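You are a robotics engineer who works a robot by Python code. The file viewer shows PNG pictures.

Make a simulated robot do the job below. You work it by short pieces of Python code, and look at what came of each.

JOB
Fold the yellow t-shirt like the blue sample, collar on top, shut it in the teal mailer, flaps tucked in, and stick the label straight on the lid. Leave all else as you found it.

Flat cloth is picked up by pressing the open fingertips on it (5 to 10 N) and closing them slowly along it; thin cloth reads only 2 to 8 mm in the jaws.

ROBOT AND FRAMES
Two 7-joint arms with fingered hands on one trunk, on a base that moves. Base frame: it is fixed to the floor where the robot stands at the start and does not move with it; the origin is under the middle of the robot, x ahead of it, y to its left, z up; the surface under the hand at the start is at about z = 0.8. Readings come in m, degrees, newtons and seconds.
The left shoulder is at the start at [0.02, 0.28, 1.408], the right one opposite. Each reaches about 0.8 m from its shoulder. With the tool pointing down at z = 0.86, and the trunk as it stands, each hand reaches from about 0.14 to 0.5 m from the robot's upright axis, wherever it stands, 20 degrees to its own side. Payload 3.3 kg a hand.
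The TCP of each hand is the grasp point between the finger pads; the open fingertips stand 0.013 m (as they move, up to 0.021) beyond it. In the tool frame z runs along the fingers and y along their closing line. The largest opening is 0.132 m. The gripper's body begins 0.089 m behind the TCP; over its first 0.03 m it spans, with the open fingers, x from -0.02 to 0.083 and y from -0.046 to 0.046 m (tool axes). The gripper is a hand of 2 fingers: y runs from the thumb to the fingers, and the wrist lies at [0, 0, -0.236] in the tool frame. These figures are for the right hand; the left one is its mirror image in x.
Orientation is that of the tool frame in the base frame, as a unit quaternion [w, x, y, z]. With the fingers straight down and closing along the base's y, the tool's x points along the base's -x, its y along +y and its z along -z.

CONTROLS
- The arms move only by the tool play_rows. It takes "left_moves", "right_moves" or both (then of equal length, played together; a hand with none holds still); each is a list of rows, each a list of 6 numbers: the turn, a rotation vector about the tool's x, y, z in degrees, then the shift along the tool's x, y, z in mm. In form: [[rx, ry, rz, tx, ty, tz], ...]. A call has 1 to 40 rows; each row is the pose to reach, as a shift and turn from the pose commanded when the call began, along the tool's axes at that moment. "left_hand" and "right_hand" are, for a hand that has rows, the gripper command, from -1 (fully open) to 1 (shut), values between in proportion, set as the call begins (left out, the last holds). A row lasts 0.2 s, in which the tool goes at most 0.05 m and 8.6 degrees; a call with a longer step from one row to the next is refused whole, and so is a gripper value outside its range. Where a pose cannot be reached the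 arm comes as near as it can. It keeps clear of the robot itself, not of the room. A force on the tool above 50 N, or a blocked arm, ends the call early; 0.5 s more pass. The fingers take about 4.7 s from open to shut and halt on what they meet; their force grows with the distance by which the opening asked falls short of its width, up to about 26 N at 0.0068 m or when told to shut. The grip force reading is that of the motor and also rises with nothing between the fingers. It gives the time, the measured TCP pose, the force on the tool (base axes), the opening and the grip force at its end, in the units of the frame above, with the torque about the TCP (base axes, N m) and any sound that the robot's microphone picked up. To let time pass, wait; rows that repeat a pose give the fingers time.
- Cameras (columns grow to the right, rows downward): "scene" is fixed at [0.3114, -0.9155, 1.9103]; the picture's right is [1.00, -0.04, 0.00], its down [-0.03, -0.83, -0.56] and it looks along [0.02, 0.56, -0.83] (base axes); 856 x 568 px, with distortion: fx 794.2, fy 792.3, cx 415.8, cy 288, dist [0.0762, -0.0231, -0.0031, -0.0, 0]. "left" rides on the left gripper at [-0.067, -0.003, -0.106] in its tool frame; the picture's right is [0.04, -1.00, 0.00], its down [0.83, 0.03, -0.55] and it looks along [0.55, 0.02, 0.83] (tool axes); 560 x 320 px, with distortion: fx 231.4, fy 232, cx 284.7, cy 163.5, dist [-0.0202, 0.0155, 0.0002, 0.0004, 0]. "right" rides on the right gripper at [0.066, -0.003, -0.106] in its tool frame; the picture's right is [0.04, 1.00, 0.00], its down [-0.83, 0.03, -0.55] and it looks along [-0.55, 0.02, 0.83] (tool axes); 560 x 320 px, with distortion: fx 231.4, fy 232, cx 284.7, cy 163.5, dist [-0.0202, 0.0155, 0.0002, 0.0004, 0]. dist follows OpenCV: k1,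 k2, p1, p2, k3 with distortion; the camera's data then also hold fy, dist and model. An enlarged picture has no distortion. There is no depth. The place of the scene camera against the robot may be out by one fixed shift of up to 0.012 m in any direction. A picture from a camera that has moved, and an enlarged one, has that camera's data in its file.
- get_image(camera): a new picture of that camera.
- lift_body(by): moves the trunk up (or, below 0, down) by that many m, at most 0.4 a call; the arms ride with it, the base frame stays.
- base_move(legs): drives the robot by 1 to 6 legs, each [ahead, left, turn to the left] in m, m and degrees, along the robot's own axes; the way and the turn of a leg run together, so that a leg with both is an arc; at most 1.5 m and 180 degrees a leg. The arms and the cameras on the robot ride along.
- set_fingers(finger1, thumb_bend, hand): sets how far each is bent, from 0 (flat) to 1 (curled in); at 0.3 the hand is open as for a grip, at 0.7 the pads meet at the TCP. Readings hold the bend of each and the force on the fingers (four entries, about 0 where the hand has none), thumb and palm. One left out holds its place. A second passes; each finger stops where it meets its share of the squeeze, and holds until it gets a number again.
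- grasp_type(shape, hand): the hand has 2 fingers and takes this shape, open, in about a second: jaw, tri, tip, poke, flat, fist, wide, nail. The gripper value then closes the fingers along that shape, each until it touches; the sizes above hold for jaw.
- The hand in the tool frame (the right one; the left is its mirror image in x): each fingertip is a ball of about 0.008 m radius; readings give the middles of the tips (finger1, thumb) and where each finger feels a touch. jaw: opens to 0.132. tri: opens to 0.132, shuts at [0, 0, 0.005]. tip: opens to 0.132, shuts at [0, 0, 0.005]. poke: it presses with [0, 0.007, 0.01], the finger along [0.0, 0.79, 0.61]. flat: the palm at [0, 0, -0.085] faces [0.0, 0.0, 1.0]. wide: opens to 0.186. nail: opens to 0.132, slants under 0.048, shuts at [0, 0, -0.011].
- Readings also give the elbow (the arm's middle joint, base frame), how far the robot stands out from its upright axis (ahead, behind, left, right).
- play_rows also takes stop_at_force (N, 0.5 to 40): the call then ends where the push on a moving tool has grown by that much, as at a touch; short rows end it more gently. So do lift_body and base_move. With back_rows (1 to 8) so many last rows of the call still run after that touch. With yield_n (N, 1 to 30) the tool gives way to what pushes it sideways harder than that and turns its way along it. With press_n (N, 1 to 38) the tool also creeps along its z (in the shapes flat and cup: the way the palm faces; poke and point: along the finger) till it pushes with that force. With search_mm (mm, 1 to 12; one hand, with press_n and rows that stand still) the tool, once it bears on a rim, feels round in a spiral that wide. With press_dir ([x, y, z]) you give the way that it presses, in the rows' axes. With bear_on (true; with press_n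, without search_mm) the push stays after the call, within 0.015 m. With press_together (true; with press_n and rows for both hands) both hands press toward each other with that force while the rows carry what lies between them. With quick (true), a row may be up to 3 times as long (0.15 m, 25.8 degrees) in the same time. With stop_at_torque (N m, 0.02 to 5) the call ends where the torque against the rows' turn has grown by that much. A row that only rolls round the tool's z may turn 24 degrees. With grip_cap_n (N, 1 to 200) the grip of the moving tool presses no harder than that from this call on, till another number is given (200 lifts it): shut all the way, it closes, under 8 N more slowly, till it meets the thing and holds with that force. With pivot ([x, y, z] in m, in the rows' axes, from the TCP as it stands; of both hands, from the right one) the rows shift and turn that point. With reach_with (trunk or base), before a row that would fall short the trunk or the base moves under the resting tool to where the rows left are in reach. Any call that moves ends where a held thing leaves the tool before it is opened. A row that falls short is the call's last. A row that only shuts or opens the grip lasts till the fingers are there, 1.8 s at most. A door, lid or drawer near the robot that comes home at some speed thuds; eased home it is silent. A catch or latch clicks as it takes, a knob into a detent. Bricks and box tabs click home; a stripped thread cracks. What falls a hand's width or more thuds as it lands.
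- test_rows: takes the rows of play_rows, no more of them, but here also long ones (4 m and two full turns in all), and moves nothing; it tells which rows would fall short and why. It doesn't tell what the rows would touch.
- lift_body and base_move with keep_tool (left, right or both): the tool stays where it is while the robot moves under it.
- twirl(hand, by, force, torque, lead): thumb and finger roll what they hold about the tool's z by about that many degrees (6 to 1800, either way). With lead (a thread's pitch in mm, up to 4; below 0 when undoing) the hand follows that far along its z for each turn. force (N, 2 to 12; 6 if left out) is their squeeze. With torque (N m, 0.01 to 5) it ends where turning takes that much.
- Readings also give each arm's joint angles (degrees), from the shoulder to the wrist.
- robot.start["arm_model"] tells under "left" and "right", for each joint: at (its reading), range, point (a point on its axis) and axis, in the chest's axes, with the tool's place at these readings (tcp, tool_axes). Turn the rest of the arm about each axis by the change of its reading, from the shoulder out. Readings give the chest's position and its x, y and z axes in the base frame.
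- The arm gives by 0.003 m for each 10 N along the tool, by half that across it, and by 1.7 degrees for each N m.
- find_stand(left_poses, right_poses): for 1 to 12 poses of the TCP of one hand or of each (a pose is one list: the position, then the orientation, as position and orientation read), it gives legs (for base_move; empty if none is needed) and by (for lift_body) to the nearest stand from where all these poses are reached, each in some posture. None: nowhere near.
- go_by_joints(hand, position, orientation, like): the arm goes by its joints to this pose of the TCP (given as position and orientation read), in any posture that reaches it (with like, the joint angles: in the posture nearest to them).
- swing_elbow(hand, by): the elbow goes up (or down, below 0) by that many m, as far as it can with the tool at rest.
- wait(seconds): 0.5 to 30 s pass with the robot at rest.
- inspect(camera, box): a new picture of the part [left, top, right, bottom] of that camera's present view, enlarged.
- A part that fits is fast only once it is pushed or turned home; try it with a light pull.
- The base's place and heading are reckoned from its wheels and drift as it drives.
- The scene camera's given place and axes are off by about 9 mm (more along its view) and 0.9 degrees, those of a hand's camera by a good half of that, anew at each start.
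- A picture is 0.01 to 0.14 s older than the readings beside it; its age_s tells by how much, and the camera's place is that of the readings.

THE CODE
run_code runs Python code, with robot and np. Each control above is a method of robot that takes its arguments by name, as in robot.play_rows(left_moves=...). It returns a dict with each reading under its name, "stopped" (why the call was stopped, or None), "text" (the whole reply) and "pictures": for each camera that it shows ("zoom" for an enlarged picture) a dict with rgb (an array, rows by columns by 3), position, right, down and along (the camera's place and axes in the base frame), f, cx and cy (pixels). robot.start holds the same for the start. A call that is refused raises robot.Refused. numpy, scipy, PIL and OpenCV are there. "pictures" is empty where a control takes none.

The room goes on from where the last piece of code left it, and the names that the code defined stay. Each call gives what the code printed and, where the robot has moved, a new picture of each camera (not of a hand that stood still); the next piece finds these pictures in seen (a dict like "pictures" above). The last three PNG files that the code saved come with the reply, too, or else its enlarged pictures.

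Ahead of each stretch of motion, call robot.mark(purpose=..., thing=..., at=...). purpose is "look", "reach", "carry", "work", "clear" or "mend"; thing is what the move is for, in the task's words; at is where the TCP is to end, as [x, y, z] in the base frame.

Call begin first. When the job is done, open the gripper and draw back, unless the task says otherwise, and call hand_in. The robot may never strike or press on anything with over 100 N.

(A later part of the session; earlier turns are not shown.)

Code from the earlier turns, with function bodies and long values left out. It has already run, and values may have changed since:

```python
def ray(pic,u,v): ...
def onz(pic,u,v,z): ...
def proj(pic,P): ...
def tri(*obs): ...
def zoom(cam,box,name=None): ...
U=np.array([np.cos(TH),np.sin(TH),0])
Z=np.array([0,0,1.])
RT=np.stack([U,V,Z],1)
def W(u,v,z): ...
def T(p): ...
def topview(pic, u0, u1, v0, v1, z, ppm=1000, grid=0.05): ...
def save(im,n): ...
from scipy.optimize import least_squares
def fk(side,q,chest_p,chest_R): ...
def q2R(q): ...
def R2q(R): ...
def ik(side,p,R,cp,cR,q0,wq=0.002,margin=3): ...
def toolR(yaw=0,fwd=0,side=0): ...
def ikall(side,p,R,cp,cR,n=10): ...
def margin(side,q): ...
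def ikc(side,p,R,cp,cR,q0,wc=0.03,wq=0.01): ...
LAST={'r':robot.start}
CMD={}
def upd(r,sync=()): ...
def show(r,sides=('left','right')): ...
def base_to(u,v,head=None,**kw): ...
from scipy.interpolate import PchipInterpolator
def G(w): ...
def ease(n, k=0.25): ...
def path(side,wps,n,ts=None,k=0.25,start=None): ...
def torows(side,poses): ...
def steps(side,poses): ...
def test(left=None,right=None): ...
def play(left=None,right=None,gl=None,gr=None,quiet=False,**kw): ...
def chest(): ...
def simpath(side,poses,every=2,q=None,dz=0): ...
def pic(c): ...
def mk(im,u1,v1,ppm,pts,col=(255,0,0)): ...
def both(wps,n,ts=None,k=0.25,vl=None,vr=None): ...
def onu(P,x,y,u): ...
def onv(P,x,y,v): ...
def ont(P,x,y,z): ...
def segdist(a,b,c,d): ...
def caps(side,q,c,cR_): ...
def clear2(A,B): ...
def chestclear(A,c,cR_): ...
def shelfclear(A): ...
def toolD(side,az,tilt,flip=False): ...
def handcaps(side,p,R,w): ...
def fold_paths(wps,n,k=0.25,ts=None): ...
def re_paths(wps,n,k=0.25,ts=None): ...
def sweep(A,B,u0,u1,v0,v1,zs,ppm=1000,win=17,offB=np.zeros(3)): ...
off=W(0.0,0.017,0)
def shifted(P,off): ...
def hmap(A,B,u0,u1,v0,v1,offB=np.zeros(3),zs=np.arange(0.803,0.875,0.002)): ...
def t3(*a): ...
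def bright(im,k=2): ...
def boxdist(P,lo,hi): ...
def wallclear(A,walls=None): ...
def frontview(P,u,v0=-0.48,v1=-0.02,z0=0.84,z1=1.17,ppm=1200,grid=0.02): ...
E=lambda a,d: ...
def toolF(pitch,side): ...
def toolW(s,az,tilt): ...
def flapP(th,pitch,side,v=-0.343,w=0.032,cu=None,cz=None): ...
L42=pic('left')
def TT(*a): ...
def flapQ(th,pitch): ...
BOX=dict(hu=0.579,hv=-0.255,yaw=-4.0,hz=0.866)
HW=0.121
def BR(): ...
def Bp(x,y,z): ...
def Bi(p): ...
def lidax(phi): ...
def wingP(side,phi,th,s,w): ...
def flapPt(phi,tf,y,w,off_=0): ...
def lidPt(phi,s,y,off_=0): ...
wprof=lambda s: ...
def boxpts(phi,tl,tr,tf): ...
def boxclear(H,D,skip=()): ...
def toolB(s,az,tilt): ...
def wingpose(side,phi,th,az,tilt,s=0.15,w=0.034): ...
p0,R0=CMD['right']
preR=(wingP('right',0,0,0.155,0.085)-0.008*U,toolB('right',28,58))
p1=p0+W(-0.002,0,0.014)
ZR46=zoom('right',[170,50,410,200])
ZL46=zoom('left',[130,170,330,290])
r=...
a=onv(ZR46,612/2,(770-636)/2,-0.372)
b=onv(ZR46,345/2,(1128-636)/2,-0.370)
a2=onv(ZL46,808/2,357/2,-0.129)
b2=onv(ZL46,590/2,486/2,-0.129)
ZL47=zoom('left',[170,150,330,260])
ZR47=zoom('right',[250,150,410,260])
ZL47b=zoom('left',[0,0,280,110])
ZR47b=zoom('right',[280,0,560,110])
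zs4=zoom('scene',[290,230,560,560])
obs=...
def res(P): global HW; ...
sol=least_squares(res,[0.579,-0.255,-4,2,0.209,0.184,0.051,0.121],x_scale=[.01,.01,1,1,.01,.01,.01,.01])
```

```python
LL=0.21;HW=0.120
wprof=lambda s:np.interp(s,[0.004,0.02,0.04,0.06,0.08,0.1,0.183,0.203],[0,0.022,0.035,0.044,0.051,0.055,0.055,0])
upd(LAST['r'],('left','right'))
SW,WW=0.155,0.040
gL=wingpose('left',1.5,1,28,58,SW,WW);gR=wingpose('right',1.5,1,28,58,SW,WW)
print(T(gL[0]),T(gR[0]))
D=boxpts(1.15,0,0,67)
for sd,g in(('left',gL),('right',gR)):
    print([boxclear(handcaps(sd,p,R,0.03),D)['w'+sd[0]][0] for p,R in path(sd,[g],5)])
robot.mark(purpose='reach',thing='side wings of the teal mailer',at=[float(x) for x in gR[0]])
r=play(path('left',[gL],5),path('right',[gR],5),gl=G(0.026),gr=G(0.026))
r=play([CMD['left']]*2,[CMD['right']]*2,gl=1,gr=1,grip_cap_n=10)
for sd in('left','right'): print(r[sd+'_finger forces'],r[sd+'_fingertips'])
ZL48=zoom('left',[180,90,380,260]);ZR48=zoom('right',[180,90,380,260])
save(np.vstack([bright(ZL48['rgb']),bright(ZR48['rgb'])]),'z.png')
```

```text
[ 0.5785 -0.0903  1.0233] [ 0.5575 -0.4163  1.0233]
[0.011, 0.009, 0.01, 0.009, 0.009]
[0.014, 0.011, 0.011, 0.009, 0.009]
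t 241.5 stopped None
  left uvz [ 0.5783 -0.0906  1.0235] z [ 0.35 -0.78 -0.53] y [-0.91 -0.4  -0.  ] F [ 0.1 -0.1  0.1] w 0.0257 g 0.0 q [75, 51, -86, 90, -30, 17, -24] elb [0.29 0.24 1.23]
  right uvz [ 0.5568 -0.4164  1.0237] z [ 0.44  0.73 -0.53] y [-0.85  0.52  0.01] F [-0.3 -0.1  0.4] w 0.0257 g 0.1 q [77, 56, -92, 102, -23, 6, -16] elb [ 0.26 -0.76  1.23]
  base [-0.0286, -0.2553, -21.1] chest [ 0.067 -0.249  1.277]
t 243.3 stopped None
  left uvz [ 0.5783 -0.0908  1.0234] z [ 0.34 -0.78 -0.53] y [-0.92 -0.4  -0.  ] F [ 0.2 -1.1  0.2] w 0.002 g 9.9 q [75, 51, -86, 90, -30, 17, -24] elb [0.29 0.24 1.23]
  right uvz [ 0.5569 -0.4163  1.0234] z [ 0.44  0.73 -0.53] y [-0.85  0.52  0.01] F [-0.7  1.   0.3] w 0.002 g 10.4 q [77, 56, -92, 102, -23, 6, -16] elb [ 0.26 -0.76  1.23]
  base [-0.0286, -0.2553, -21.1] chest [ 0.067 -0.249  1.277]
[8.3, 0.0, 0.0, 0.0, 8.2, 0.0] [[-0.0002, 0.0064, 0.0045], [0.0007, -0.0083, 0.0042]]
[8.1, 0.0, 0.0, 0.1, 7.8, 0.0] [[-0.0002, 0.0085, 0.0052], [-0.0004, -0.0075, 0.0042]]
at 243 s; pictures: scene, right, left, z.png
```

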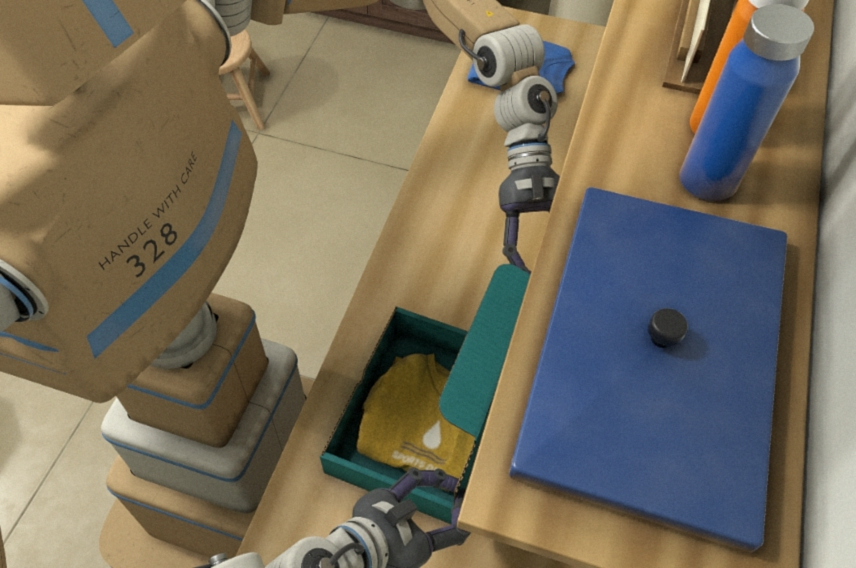

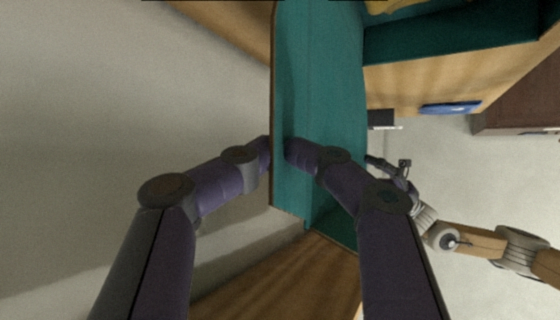

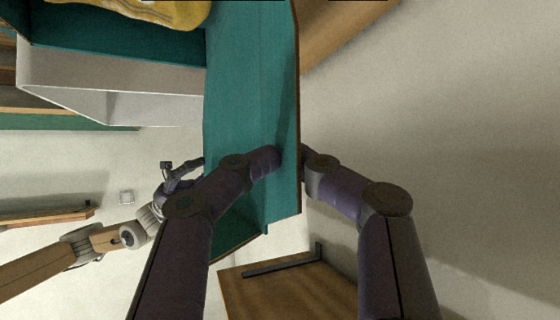

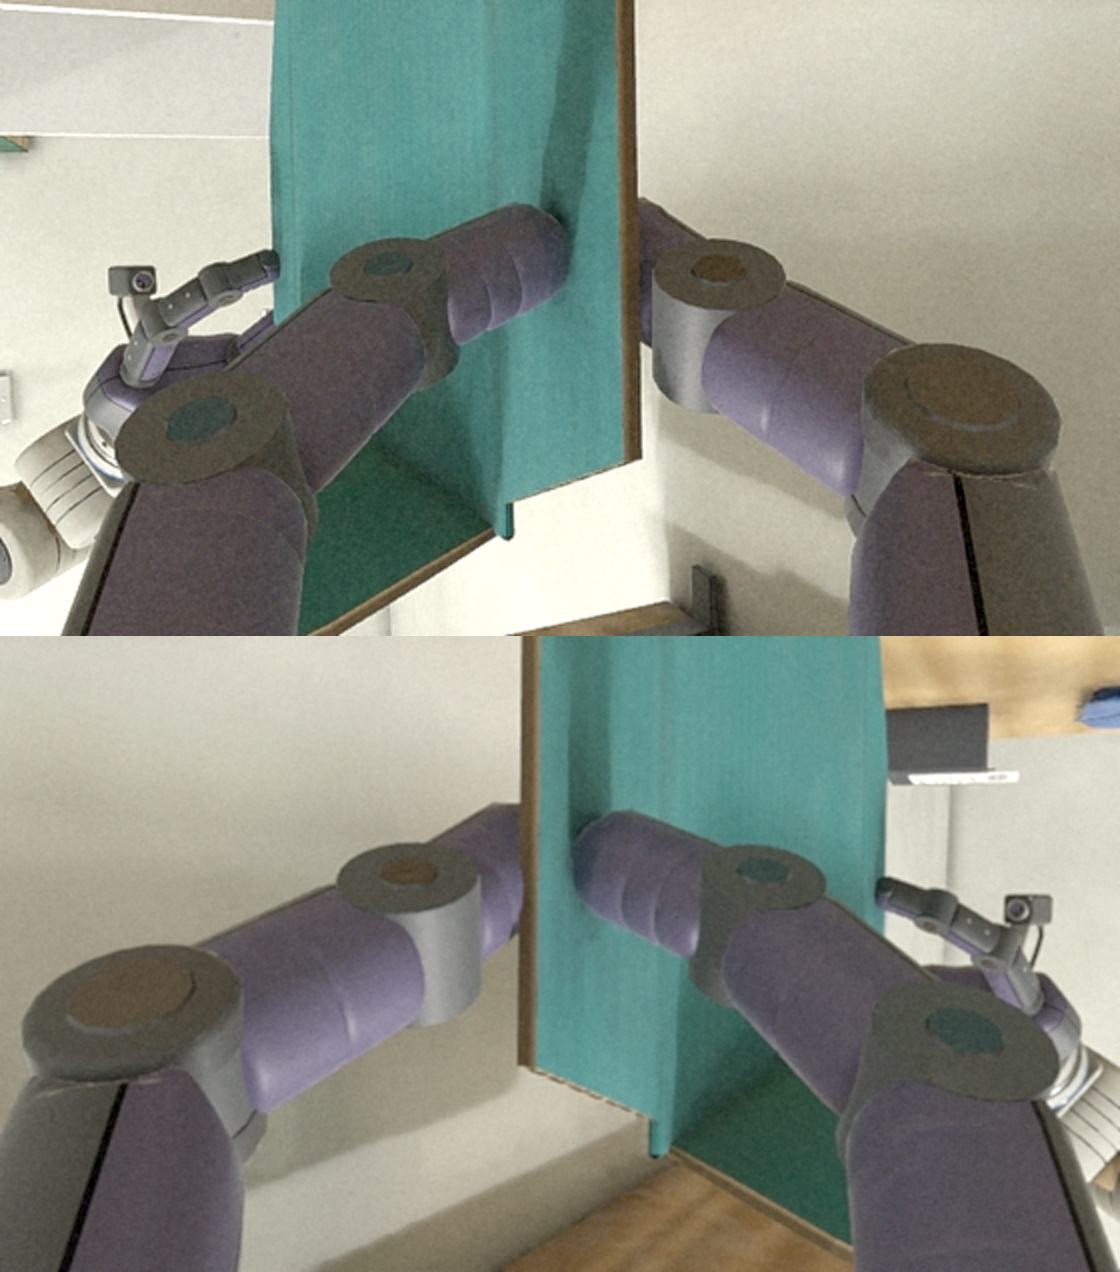

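```python
azf=lambda th:float(np.interp(th,[1,25,60,100],[28,46,60,68]))
def wrows(t0,t1,n,phi0=1.5,phi1=1.5,k=0.25):
    s=ease(n,k)
    return [[wingpose(sd,phi0+(phi1-phi0)*x,t0+(t1-t0)*x,azf(t0+(t1-t0)*x),58,SW,WW) for x in s] for sd in('left','right')]
PL,PR=wrows(1,55,8,1.5,2)
PL2,PR2=wrows(55,100,6,2,3)
test(PL+PL2,PR+PR2)
D=boxpts(3,95,95,67);print(boxclear(handcaps('right',*PR2[-1],0.003),D,skip=[('f1','wr'),('t1','wr')]))
robot.mark(purpose='work',thing='side wings of the teal mailer',at=[float(x) for x in PR2[-1][0]])
r=play(PL,PR,grip_cap_n=12)
for sd in('left','right'): print(r[sd+'_finger forces'],r[sd+'_fingertips'])
ZL49=zoom('left',[150,0,430,260]);ZR49=zoom('right',[130,0,410,260])
save(np.vstack([bright(ZL49['rgb']),bright(ZR49['rgb'])]),'z.png')
```

```text
L steps (np.float64(0.0067), np.float64(6.2))
R steps (np.float64(0.0067), np.float64(6.2))
every row is in reach
left fingertips at the last pose, as now bent (base frame): [[0.447, -0.321, 1.018], [0.458, -0.309, 1.019]]
right fingertips at the last pose, as now bent (base frame): [[0.361, -0.514, 1.019], [0.359, -0.53, 1.019]]
{'lid': (0.025, 't1'), 'flap': (0.051, 'f3'), 'wl': (0.184, 'f3'), 'wr': (0.013, 'f2'), 'walls': (0.137, 'cam')}
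t 245.4 stopped None
  left uvz [ 0.5426 -0.1033  1.0227] z [ 0.69 -0.49 -0.53] y [-0.58 -0.81 -0.  ] F [0.5 6.1 0.3] w 0.002 g 11.8 q [67, 54, -85, 122, -21, -37, -1] elb [0.26 0.25 1.2 ]
  right uvz [ 0.5239 -0.3992  1.0226] z [ 0.75  0.4  -0.53] y [-0.47  0.88  0.  ] F [-0.7 -6.4  0.6] w 0.0023 g 11.7 q [70, 52, -91, 128, -20, -50, 5] elb [ 0.27 -0.74  1.21]
  base [-0.0286, -0.2553, -21.1] chest [ 0.066 -0.249  1.278]
[7.6, 0.1, 0.0, 0.0, 11.5, 0.0] [[-0.0001, 0.0048, 0.0048], [0.0001, -0.0104, 0.0035]]
[7.7, 0.0, 0.0, 0.0, 12.1, 0.0] [[0.0005, 0.006, 0.0034], [-0.0011, -0.009, 0.0037]]
at 245 s; pictures: scene, right, left, z.png
```

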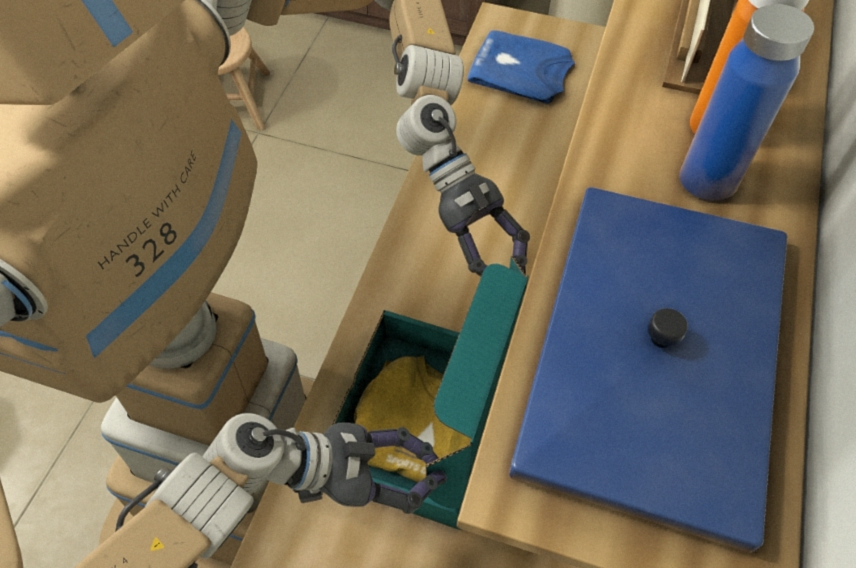

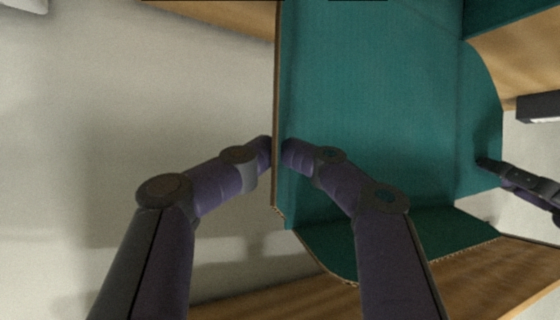

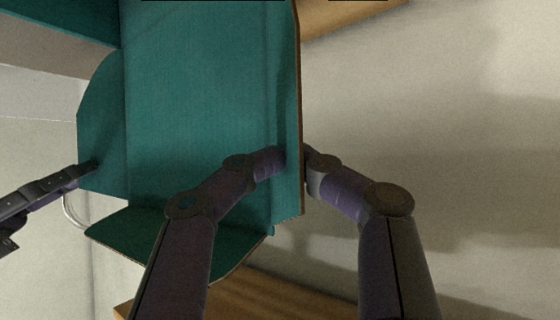

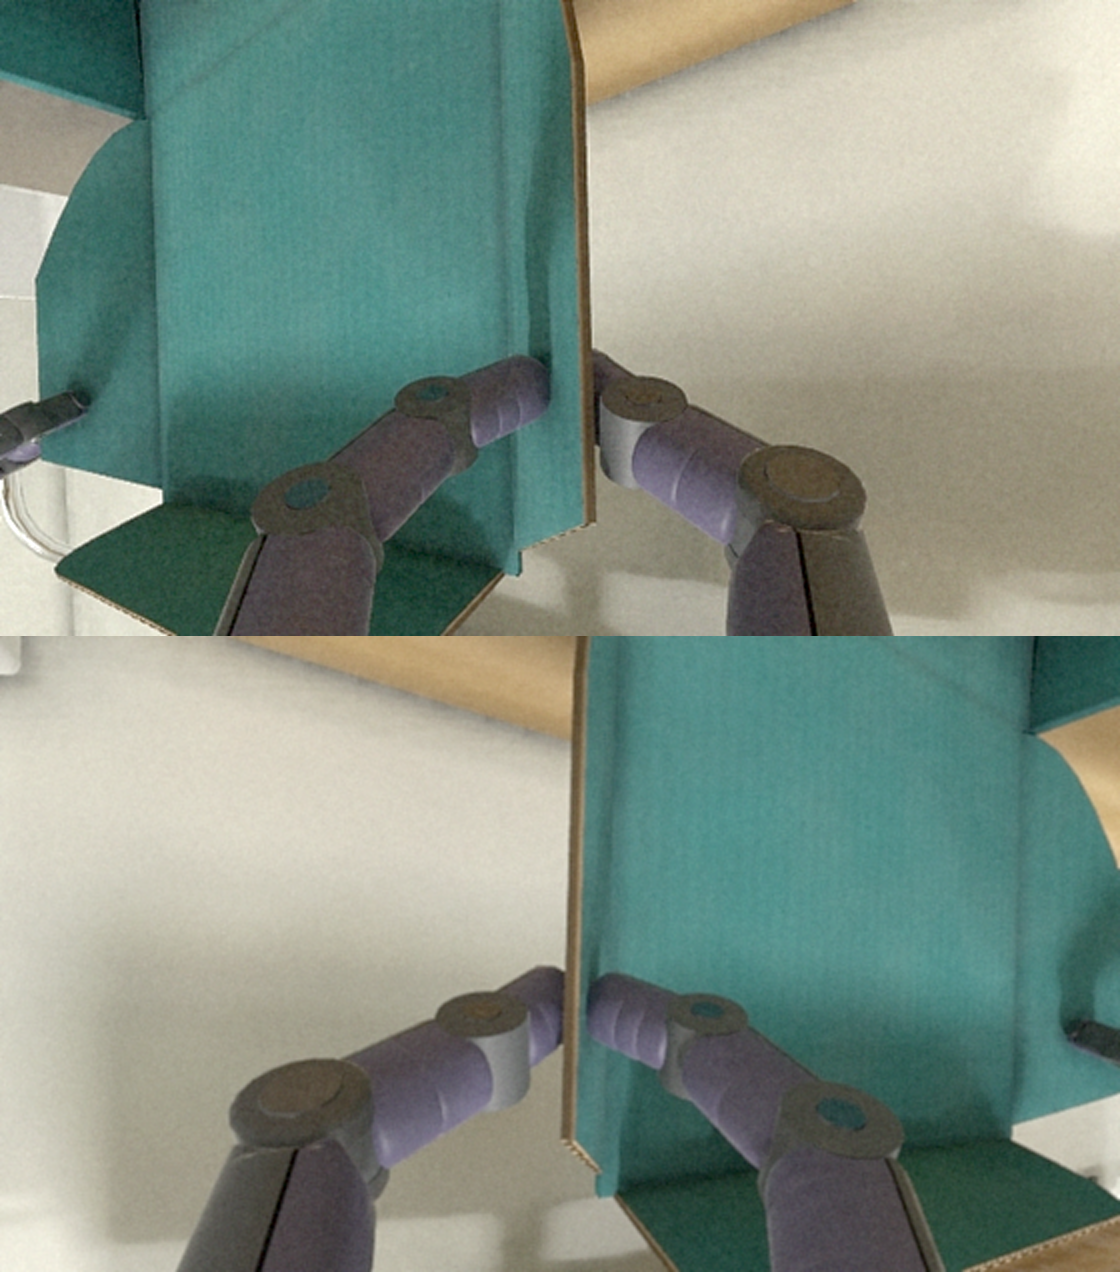

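```python
def fitbox(obs,x0,prior=(0.02,0.02,0.0002,0.0001,0.00002,0.00002,0.00002),verbose=True):
    # x: hu,hv,yaw,phi,thL,thR,thF
    def res(P):
        BOX.update(hu=P[0],hv=P[1],yaw=P[2]);out=[]
        for pc,x,y,f,wt in obs:
            o,d=ray(pc,x,y);q=f(P)-o;out+=list(wt*(q-d*(q@d)))
        return np.r_[out,(P-np.array(x0))*np.array(prior)]
    sol=least_squares(res,x0,x_scale=[.01,.01,1,1,3,3,3]);rr=res(sol.x)
    print('fit',sol.x.round(4))
    if verbose: print('  resid mm',np.linalg.norm(rr[:-7].reshape(-1,3),axis=1).round(4)*1000)
    return sol.x
Fc=dict(wcL=lambda P:wingP('left',P[3],P[4],0.183,0.055),wcR=lambda P:wingP('right',P[3],P[5],0.183,0.055),
 wkL=lambda P:wingP('left',P[3],P[4],0.1,0.055),wkR=lambda P:wingP('right',P[3],P[5],0.1,0.055),
 crL=lambda P:lidPt(P[3],LL,HW),crR=lambda P:lidPt(P[3],LL,-HW),
 hL=lambda P:lidPt(P[3],0.005,HW),hR=lambda P:lidPt(P[3],0.005,-HW),
 FL=lambda P:Bp(-0.213,0.13,0.866),FR=lambda P:Bp(-0.213,-0.13,0.866))
zs5=zoom('scene',[290,230,560,560]); save(bright(zs5['rgb'],1),'zs.png')
obs=[(ZL49,590/2,523/2,Fc['wcL'],1),(ZL49,512/2,574/2,Fc['crL'],1),(ZL49,36/2,281/2,Fc['wkR'],0.5),(ZL49,163/2,503/2,Fc['crR'],0.5),(ZL49,148/2,120/2,Fc['hR'],0.5),
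(ZR49,567/2,504/2,Fc['wcR'],1),(ZR49,605/2,559/2,Fc['crR'],1),(ZR49,1013/2,502/2,Fc['crL'],0.5),(ZR49,1032/2,99/2,Fc['hL'],0.5)]
BOX0=dict(BOX)
X=fitbox(obs,[0.57,-0.254,-3,2,50,50,67])
for sd in('left','right'):
    p,R=np.array(r[sd+'_position']),q2R(r[sd+'_orientation']);m=Bi(p+R@np.mean(r[sd+'_fingertips'],0));print(sd,m)
```

```text
fit [ 0.5631 -0.2539 -0.3402  0.6353 32.6765 50.3109 67.    ]
  resid mm [0.5 1.3 2.8 1.5 2.  1.6 1.4 0.8 1.2]
left [-0.0169  0.1508  1.0205]
right [-0.0349 -0.1454  1.021 ]
at 245 s; pictures: zs.png
```

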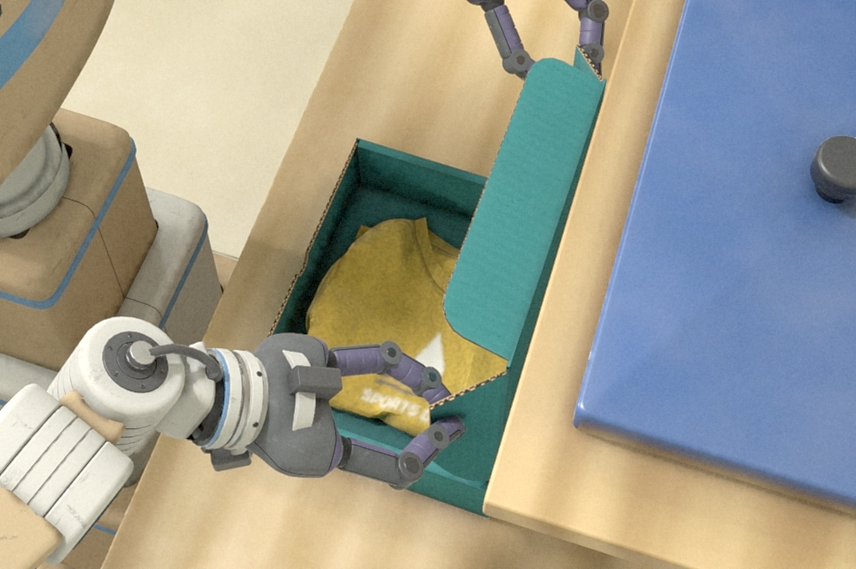

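```python
upd(LAST['r'],('left','right'))
def wingstate(sd,phi):
    r=LAST['r'];p,R=CMD[sd];mid=np.mean(r[sd+'_fingertips'],0);m=Bi(p+R@mid)-np.array([0,0,0.866]);k=1 if sd=='left' else -1
    es,n=lidax(phi);o=k*m[1]-HW
    Rb=BR().T@R;az=np.degrees(np.arctan2(Rb[0,2],-k*Rb[1,2]))
    return dict(s=m@es,w=np.hypot(m@n,o),th=np.degrees(np.arctan2(m@n,o)),mid=mid,az=az)
ST={sd:wingstate(sd,0.6) for sd in('left','right')};print(ST)
def wp(sd,phi,th,az,tilt=58):
    R=toolB(sd,az,tilt);return wingP(sd,phi,th,ST[sd]['s'],ST[sd]['w'])-R@ST[sd]['mid'],R
s=ease(9)
PL=[wp('left',0.6+2.4*x,ST['left']['th']+(98-ST['left']['th'])*x,ST['left']['az']+(79-ST['left']['az'])*min(1,x*1.3)) for x in s]
PR=[wp('right',0.6+2.4*x,ST['right']['th']+(98-ST['right']['th'])*x,ST['right']['az']+(67-ST['right']['az'])*x) for x in s]
test(PL,PR);qL=simpath('left',PL,4);qR=simpath('right',PR,4)
c,cR=chest();print(chestclear(caps('left',qL,c,cR),c,cR),clear2(caps('left',qL,c,cR),caps('right',qR,c,cR)))
print(boxclear(handcaps('left',*PL[-1],0.003),boxpts(3,95,95,67),skip=[('f1','wl'),('t1','wl')]))
```

```text
{'left': {'s': np.float64(0.15468435268463196), 'w': np.float64(0.03436837939365739), 'th': np.float64(26.47853193382339), 'mid': array([ 0.    , -0.0028,  0.0042]), 'az': np.float64(54.771363173146355)}, 'right': {'s': np.float64(0.15532778285018403), 'w': np.float64(0.041868412463135246), 'th': np.float64(52.69038216026622), 'mid': array([-0.0003, -0.0015,  0.0036]), 'az': np.float64(61.58873481187727)}}
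L steps (np.float64(0.0066), np.float64(4.3))
R steps (np.float64(0.005), np.float64(0.7))
every row is in reach
left fingertips at the last pose, as now bent (base frame): [[0.435, -0.321, 1.018], [0.443, -0.308, 1.018]]
right fingertips at the last pose, as now bent (base frame): [[0.353, -0.513, 1.018], [0.354, -0.528, 1.018]]
   3 [ 0.526 -0.116  1.022] [ 66  44 -84 128 -32 -63  17] err 0.000 0.0 elb [0.3  0.21 1.18] j5 [0.35 0.02 1.18]
   7 [ 0.518 -0.138  1.021] [ 36  22 -46 126 -59 -86  13] err 0.000 0.0 elb [0.26 0.12 1.06] j5 [ 0.34 -0.03  1.16]
   8 [ 0.518 -0.14   1.021] [ 36  21 -47 125 -59 -86  14] err 0.000 0.0 elb [0.26 0.12 1.06] j5 [ 0.34 -0.03  1.16]
   3 [ 0.515 -0.386  1.022] [ 68  49 -90 130 -21 -56   8] err 0.000 0.0 elb [ 0.28 -0.73  1.2 ] j5 [ 0.33 -0.54  1.17]
   7 [ 0.51  -0.369  1.021] [ 68  43 -89 130 -27 -64  16] err 0.000 0.0 elb [ 0.29 -0.71  1.19] j5 [ 0.33 -0.51  1.18]
   8 [ 0.509 -0.368  1.021] [ 68  43 -89 130 -28 -65  17] err 0.000 0.0 elb [ 0.3  -0.7   1.19] j5 [ 0.33 -0.51  1.18]
(np.float64(0.0602355177102764), 'w6') (np.float64(0.12651741736962419), 'f1b', 'f1b')
{'lid': (0.022, 't1'), 'flap': (0.044, 'f3'), 'wl': (0.015, 't2'), 'wr': (0.171, 'f3'), 'walls': (0.135, 'cam')}
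at 245 s; pictures: scene
```

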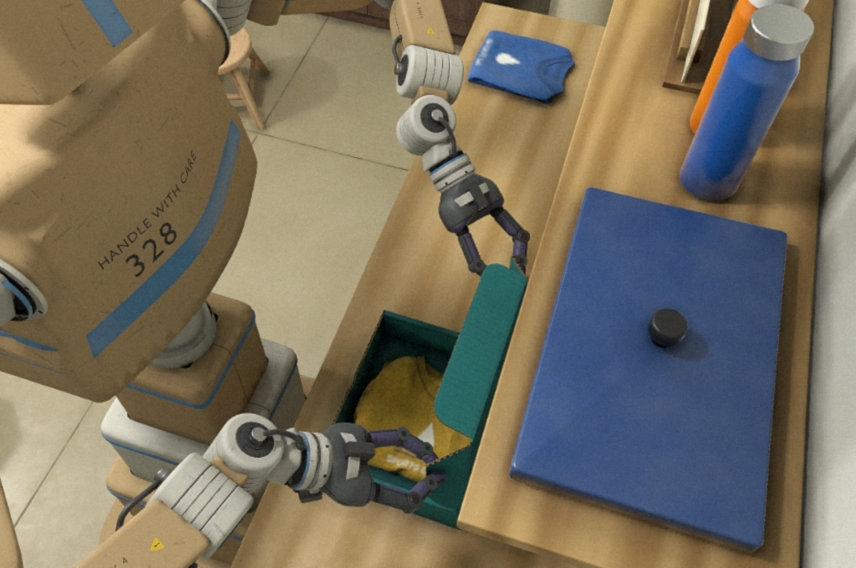

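```python
PL=[wp('left',0.6+2.4*x,ST['left']['th']+(97-ST['left']['th'])*x,ST['left']['az']+(75-ST['left']['az'])*min(1,x*1.3)) for x in s]
PR=[wp('right',0.6+2.4*x,ST['right']['th']+(97-ST['right']['th'])*x,ST['right']['az']+(63-ST['right']['az'])*x) for x in s]
robot.mark(purpose='work',thing='side wings of the teal mailer',at=[float(x) for x in PR[-1][0]])
r=play(PL,PR,grip_cap_n=12)
for sd in('left','right'): print(r[sd+'_finger forces'],r[sd+'_fingertips'])
ZL50=zoom('left',[110,0,430,280]);ZR50=zoom('right',[130,0,450,280])
save(np.vstack([bright(ZL50['rgb']),bright(ZR50['rgb'])]),'z.png')
zs6=zoom('scene',[290,230,560,560]); save(bright(zs6['rgb'],1),'zs.png')
```

```text
t 247.6 stopped None
  left uvz [ 0.5185 -0.1397  1.0208] z [ 0.82 -0.23 -0.53] y [-0.26 -0.97  0.  ] F [0.1 7.  2. ] w 0.0012 g 12.0 q [42, 22, -48, 126, -83, -80, 38] elb [0.28 0.12 1.08]
  right uvz [ 0.5089 -0.3701  1.0208] z [ 0.76  0.38 -0.53] y [-0.44  0.9  -0.  ] F [-0.7 -8.6  1.4] w 0.0012 g 11.9 q [70, 45, -91, 130, -24, -60, 12] elb [ 0.29 -0.72  1.2 ]
  base [-0.0286, -0.2553, -21.1] chest [ 0.066 -0.249  1.277]
[9.9, 0.0, 0.0, 0.0, 16.8, 0.0] [[-0.0002, 0.0066, 0.0051], [0.0004, -0.0081, 0.0038]]
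[12.9, 0.1, 0.0, 0.0, 20.9, 0.0] [[-0.0001, 0.008, 0.0065], [0.0008, -0.0088, 0.0028]]
at 248 s; pictures: scene, right, left, z.png, zs.png
```

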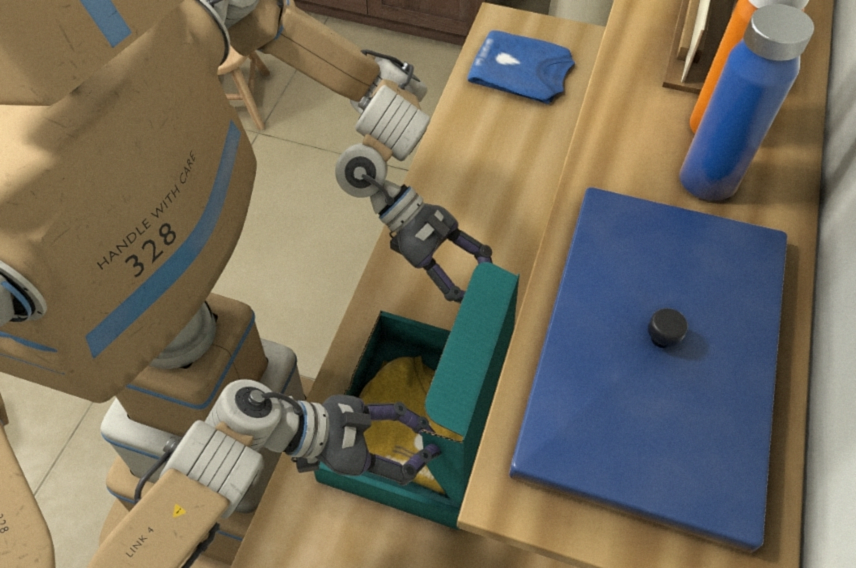

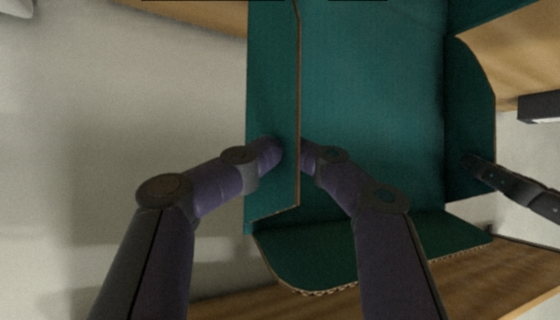

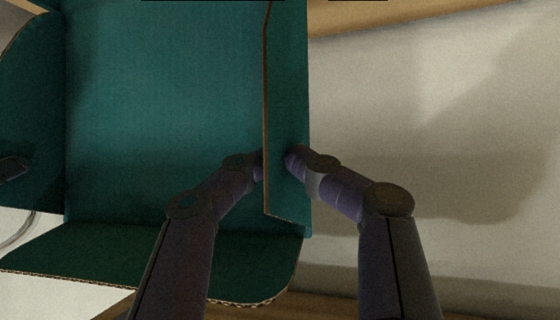

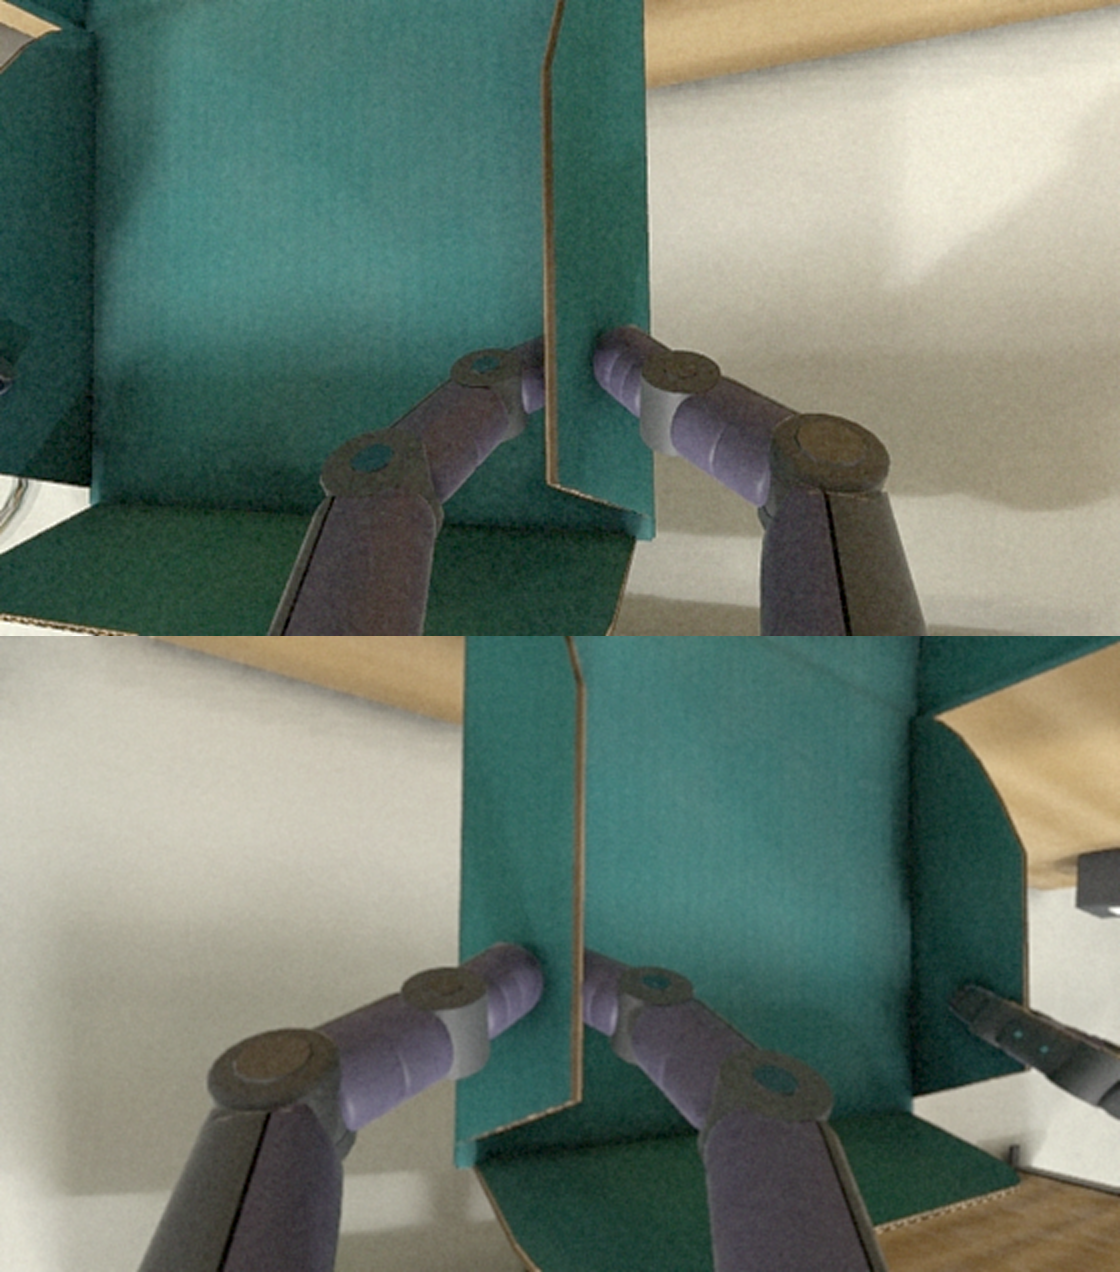

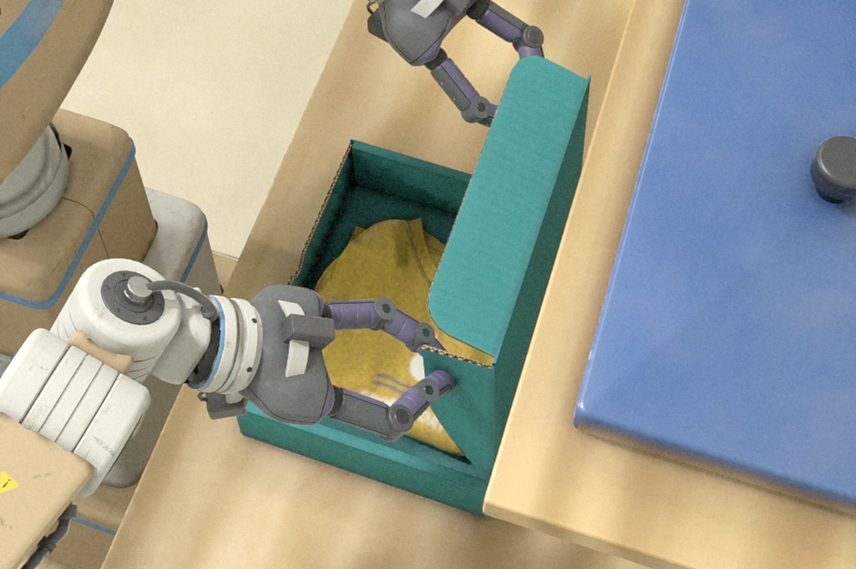

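```python
Ss6=shifted(zs6,off)
obs=[(ZL50,552/2,483/2,Fc['wcL'],1),(ZL50,647/2,538/2,Fc['crL'],1),(ZL50,547/2,68/2,Fc['wkL'],0.7),(ZL50,95/2,503/2,Fc['crR'],0.5),(ZL50,90/2,32/2,Fc['hR'],0.5),
(ZR50,577/2,464/2,Fc['wcR'],1),(ZR50,463/2,529/2,Fc['crR'],1),(ZR50,582/2,47/2,Fc['wkR'],0.7),(ZR50,912/2,475/2,Fc['crL'],0.5),(ZR50,915/2,82/2,Fc['hL'],0.5),(ZR50,1026/2,432/2,Fc['wcL'],0.5),
(Ss6,352,141,Fc['FL'],0.3)]
X=fitbox(obs,[0.563,-0.254,0,3,92,92,67])
upd(LAST['r'],('left','right'))
ST={sd:wingstate(sd,X[3]) for sd in('left','right')};print(ST)
for sd in('left','right'):
    p,R=CMD[sd];es,n=lidax(X[3]);k=1 if sd=='left' else -1
    for t in r[sd+'_fingertips']:
        m=Bi(p+R@np.array(t))-np.array([0,0,0.866]);print(sd,'s %.4f n %.4f out %.4f'%(m@es,m@n,k*m[1]-HW))
```

```text
fit [ 0.5622 -0.2554 -0.7038  3.8689 99.8952 93.5601 67.    ]
  resid mm [0.1 1.7 1.8 2.  0.9 2.  3.3 5.6 0.8 2.8 1.6 1.5]
{'left': {'s': np.float64(0.15497776344412378), 'w': np.float64(0.03127468021439267), 'th': np.float64(99.26179398211563), 'mid': array([ 0.0001, -0.0007,  0.0044]), 'az': np.float64(75.34615843009597)}, 'right': {'s': np.float64(0.15495178233158788), 'w': np.float64(0.03853732067182459), 'th': np.float64(98.93562304108745), 'mid': array([ 0.0003, -0.0004,  0.0046]), 'az': np.float64(63.0038169616001)}}
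left s 0.1545 n 0.0324 out -0.0123
left s 0.1554 n 0.0294 out 0.0022
right s 0.1545 n 0.0403 out -0.0143
right s 0.1554 n 0.0358 out 0.0023
at 248 s; pictures: none, as the robot has not moved
```

```python
PHI0=X[3]
def thumbstate(sd,phi):
    p,R=CMD[sd];es,n=lidax(phi);k=1 if sd=='left' else -1;t=np.array(LAST['r'][sd+'_fingertips'][1])
    m=Bi(p+R@t)-np.array([0,0,0.866]);return dict(s=m@es,n=m@n,out=k*m[1]-HW,t=t,az=ST[sd]['az'])
TS={sd:thumbstate(sd,PHI0) for sd in('left','right')}
def tpose(sd,phi,s,n_,out,az,w,tilt=58,t=None):
    es,n=lidax(phi);k=1 if sd=='left' else -1;R=toolB(sd,az,tilt)
    P=Bp(*(np.array([0,k*(HW+out),0.866])+s*es+n_*n))
    return P-R@(np.array([0,-(w/2+0.0085),0.0045]) if t is None else t),R
WO=0.040;AZE=-9;OUT={'left':0.0052,'right':0.0042}
N1=16;tt=np.arange(1,N1+1)*0.2
wt=np.clip(-0.002+0.028*tt,0,WO)
ph=PchipInterpolator([0,0.8,2.0,3.2],[PHI0,PHI0+0.5,14,33])(tt)
def plan1(sd):
    a0=TS[sd]['az'];az=PchipInterpolator([0,0.4,1.4,2.8,3.2],[a0,a0-3,40,-5,AZE])(tt);out=[]
    for i in range(N1):
        f=(a0-az[i])/(a0-AZE);n_=TS[sd]['n']-0.007*np.radians(a0-az[i]-5*f);o=TS[sd]['out']+(OUT[sd]-TS[sd]['out'])*min(1,tt[i]/1.6)
        out.append(tpose(sd,ph[i],TS[sd]['s'],n_,o,az[i],wt[i]))
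    return out,n_
PL,nL=plan1('left');PR,nR=plan1('right');print(nL,nR)
NN={'left':nL,'right':nR}
ph2=33+(70-33)*ease(11)
PL2,PR2=[[tpose(sd,f,TS[sd]['s'],NN[sd],OUT[sd],AZE,WO) for f in ph2] for sd in('left','right')]
test(PL+PL2,PR+PR2)
for i,(f,w) in enumerate(zip(np.r_[ph,ph2],np.r_[wt,[WO]*11])):
    if i%2: continue
    D=boxpts(f,90,93,67);o=[]
    for sd,P in(('left',PL+PL2),('right',PR+PR2)):
        H=handcaps(sd,*P[i],w);b=boxclear(H,D,skip=[('t1','wl'),('t1','wr'),('t1','lid')]);o.append((b['w'+sd[0]],b['flap'],b['walls']))
    print(i,round(f),o)
qL=simpath('left',PL+PL2,4);qR=simpath('right',PR+PR2,4)
```

```text
0.01968278331230463 0.027630146171346993
L steps (np.float64(0.0112), np.float64(7.8))
R steps (np.float64(0.0113), np.float64(7.7))
every row is in reach
left fingertips at the last pose, as now bent (base frame): [[0.308, -0.247, 0.901], [0.321, -0.254, 0.901]]
right fingertips at the last pose, as now bent (base frame): [[0.214, -0.483, 0.892], [0.229, -0.489, 0.894]]
0 4 [((0.007, 'f1'), (0.043, 'f3'), (0.136, 'cam')), ((0.003, 'f1'), (0.051, 't2'), (0.14, 'cam'))]
2 4 [((0.014, 't2'), (0.046, 'f3'), (0.137, 'cam')), ((0.011, 'f1'), (0.05, 't2'), (0.142, 'cam'))]
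4 5 [((0.016, 't2'), (0.047, 't2'), (0.142, 'cam')), ((0.017, 'f1'), (0.049, 't2'), (0.141, 't1'))]
6 8 [((0.016, 't2'), (0.045, 't2'), (0.14, 't1')), ((0.016, 't2'), (0.048, 't2'), (0.139, 't1'))]
8 12 [((0.014, 't2'), (0.044, 't2'), (0.137, 't1')), ((0.014, 't2'), (0.046, 't2'), (0.135, 't1'))]
10 16 [((0.01, 't2'), (0.043, 't2'), (0.133, 'f1')), ((0.01, 't2'), (0.044, 't2'), (0.13, 't1'))]
12 22 [((0.007, 't2'), (0.045, 't2'), (0.126, 'f1')), ((0.006, 't2'), (0.045, 't2'), (0.123, 'f1'))]
14 29 [((0.005, 't2'), (0.04, 'f2'), (0.116, 'f1')), ((0.004, 't2'), (0.045, 'f1'), (0.112, 'f1'))]
16 34 [((0.004, 't2'), (0.036, 'f2'), (0.107, 'f1')), ((0.003, 't2'), (0.04, 'f1'), (0.102, 'f1'))]
18 41 [((0.004, 't2'), (0.03, 'f1'), (0.093, 'f1')), ((0.003, 't2'), (0.033, 'f1'), (0.088, 'f1'))]
20 49 [((0.004, 't2'), (0.024, 'f1'), (0.076, 'f1')), ((0.003, 't2'), (0.026, 'f1'), (0.07, 'f1'))]
22 58 [((0.004, 't2'), (0.018, 'f1'), (0.056, 'f1')), ((0.003, 't2'), (0.02, 'f1'), (0.049, 'f1'))]
24 66 [((0.004, 't2'), (0.014, 'f1'), (0.035, 'f1')), ((0.003, 't2'), (0.015, 'f1'), (0.028, 'f1'))]
26 70 [((0.004, 't2'), (0.012, 'f1'), (0.024, 'f1')), ((0.004, 't2'), (0.013, 'f1'), (0.017, 'f1'))]
   3 [ 0.512 -0.146  1.021] [ 46  39 -60 128 -39 -61   2] err 0.000 0.0 elb [0.27 0.2  1.12] j5 [0.34 0.02 1.17]
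   7 [ 0.487 -0.142  1.017] [ 46  51 -55 121 -40 -17 -18] err 0.000 0.0 elb [0.24 0.24 1.15] j5 [0.36 0.09 1.17]
   11 [ 0.464 -0.127  1.008] [ 57  49 -60  98 -54  19 -42] err 0.000 0.0 elb [0.27 0.24 1.17] j5 [0.43 0.12 1.18]
   15 [ 0.435 -0.12   0.988] [ 63  46 -69  90 -59  31 -56] err 0.000 0.0 elb [0.29 0.22 1.18] j5 [0.45 0.12 1.17]
   19 [ 0.412 -0.12   0.964] [ 57  48 -69  94 -56  28 -56] err 0.000 0.0 elb [0.27 0.23 1.17] j5 [0.43 0.12 1.15]
   23 [ 0.39  -0.12   0.925] [ 52  49 -71  94 -52  26 -60] err 0.000 0.0 elb [0.26 0.23 1.15] j5 [0.42 0.12 1.11]
   26 [ 0.384 -0.12   0.903] [ 50  48 -73  92 -50  26 -63] err 0.000 0.0 elb [0.25 0.23 1.14] j5 [0.41 0.12 1.09]
   3 [ 0.5   -0.365  1.021] [ 68  51 -91 129 -18 -46   0] err 0.000 0.0 elb [ 0.27 -0.73  1.2 ] j5 [ 0.33 -0.55  1.17]
   7 [ 0.477 -0.366  1.016] [ 69  58 -90 124 -19 -18 -13] err 0.000 0.0 elb [ 0.25 -0.76  1.21] j5 [ 0.34 -0.59  1.17]
   11 [ 0.454 -0.38   1.006] [ 76  55 -93 104 -30  24 -32] err 0.000 0.0 elb [ 0.26 -0.75  1.23] j5 [ 0.41 -0.62  1.18]
   15 [ 0.425 -0.386  0.984] [ 78  51 -99  95 -35  37 -45] err 0.000 0.0 elb [ 0.28 -0.74  1.23] j5 [ 0.43 -0.62  1.16]
   19 [ 0.403 -0.386  0.958] [  74   52 -100   98  -32   34  -47] err 0.000 0.0 elb [ 0.27 -0.74  1.22] j5 [ 0.41 -0.62  1.14]
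   23 [ 0.383 -0.386  0.918] [  69   52 -102   97  -28   32  -51] err 0.000 0.0 elb [ 0.26 -0.74  1.2 ] j5 [ 0.39 -0.62  1.1 ]
   26 [ 0.378 -0.386  0.896] [  66   50 -103   94  -26   32  -54] err 0.000 0.0 elb [ 0.26 -0.73  1.19] j5 [ 0.39 -0.62  1.08]
at 248 s; pictures: scene
```

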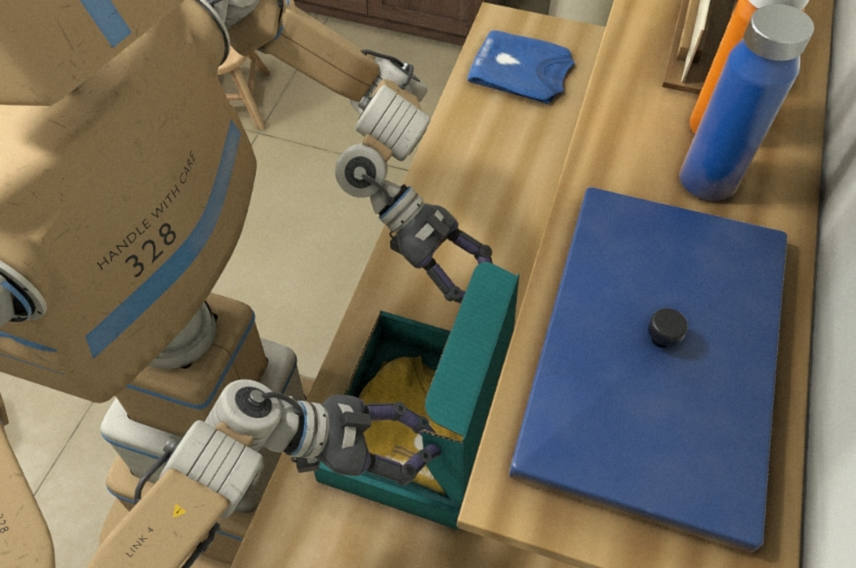

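```python
AZE=-7;TE=65
def plan1(sd):
    a0=TS[sd]['az'];az=PchipInterpolator([0,0.4,1.4,2.8,3.2],[a0,a0-3,40,-3,AZE])(tt);out=[]
    tl=np.interp(tt,[0,1.8,3.2],[58,58,TE])
    for i in range(N1):
        f=(a0-az[i])/(a0-AZE);n_=TS[sd]['n']-0.007*np.radians(a0-az[i]-5*f);o=TS[sd]['out']+(OUT[sd]-TS[sd]['out'])*min(1,tt[i]/1.6)
        out.append(tpose(sd,ph[i],TS[sd]['s'],n_,o,az[i],wt[i],tl[i]))
    return out,n_
PL,nL=plan1('left');PR,nR=plan1('right');NN={'left':nL,'right':nR}
print(steps('left',PL),steps('right',PR))
robot.mark(purpose='work',thing='lid and side wings of the teal mailer',at=[float(x) for x in PR[-1][0]])
r=play(PL,PR,gl=G(WO),gr=G(WO))
for sd in('left','right'): print(r[sd+'_finger forces'],r[sd+'_fingertips'])
L51=pic('left');R51=pic('right')
save(np.vstack([bright(L51['rgb']),bright(R51['rgb'])]),'z.png')
zs7=zoom('scene',[290,230,560,560]); save(bright(zs7['rgb'],1),'zs.png')
```

```text
(np.float64(0.0103), np.float64(7.8)) (np.float64(0.0104), np.float64(7.4))
t 251.2 stopped None
  left uvz [ 0.4333 -0.1236  0.9875] z [-0.13 -0.9  -0.42] y [-0.99  0.14  0.  ] F [ 0.4 -0.2 -0.3] w 0.0402 g 0.0 q [67, 51, -86, 92, -39, 40, -50] elb [0.28 0.24 1.2 ]
  right uvz [ 0.4243 -0.3823  0.9823] z [-0.12  0.9  -0.42] y [-0.99 -0.13  0.  ] F [-0.6  0.4  0.6] w 0.0394 g 0.1 q [73, 52, -98, 93, -28, 42, -46] elb [ 0.27 -0.74  1.21]
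  base [-0.0286, -0.2553, -21.1] chest [ 0.067 -0.249  1.278]
[0.0, 0.1, 0.0, 0.0, 0.0, 0.0] [[0.0001, 0.028, 0.0052], [-0.0003, -0.0289, 0.005]]
[0.1, 0.1, 0.1, 0.1, 0.0, 0.0] [[0.0001, 0.0274, 0.0049], [0.0002, -0.028, 0.0051]]
at 251 s; pictures: scene, right, left, z.png, zs.png
```

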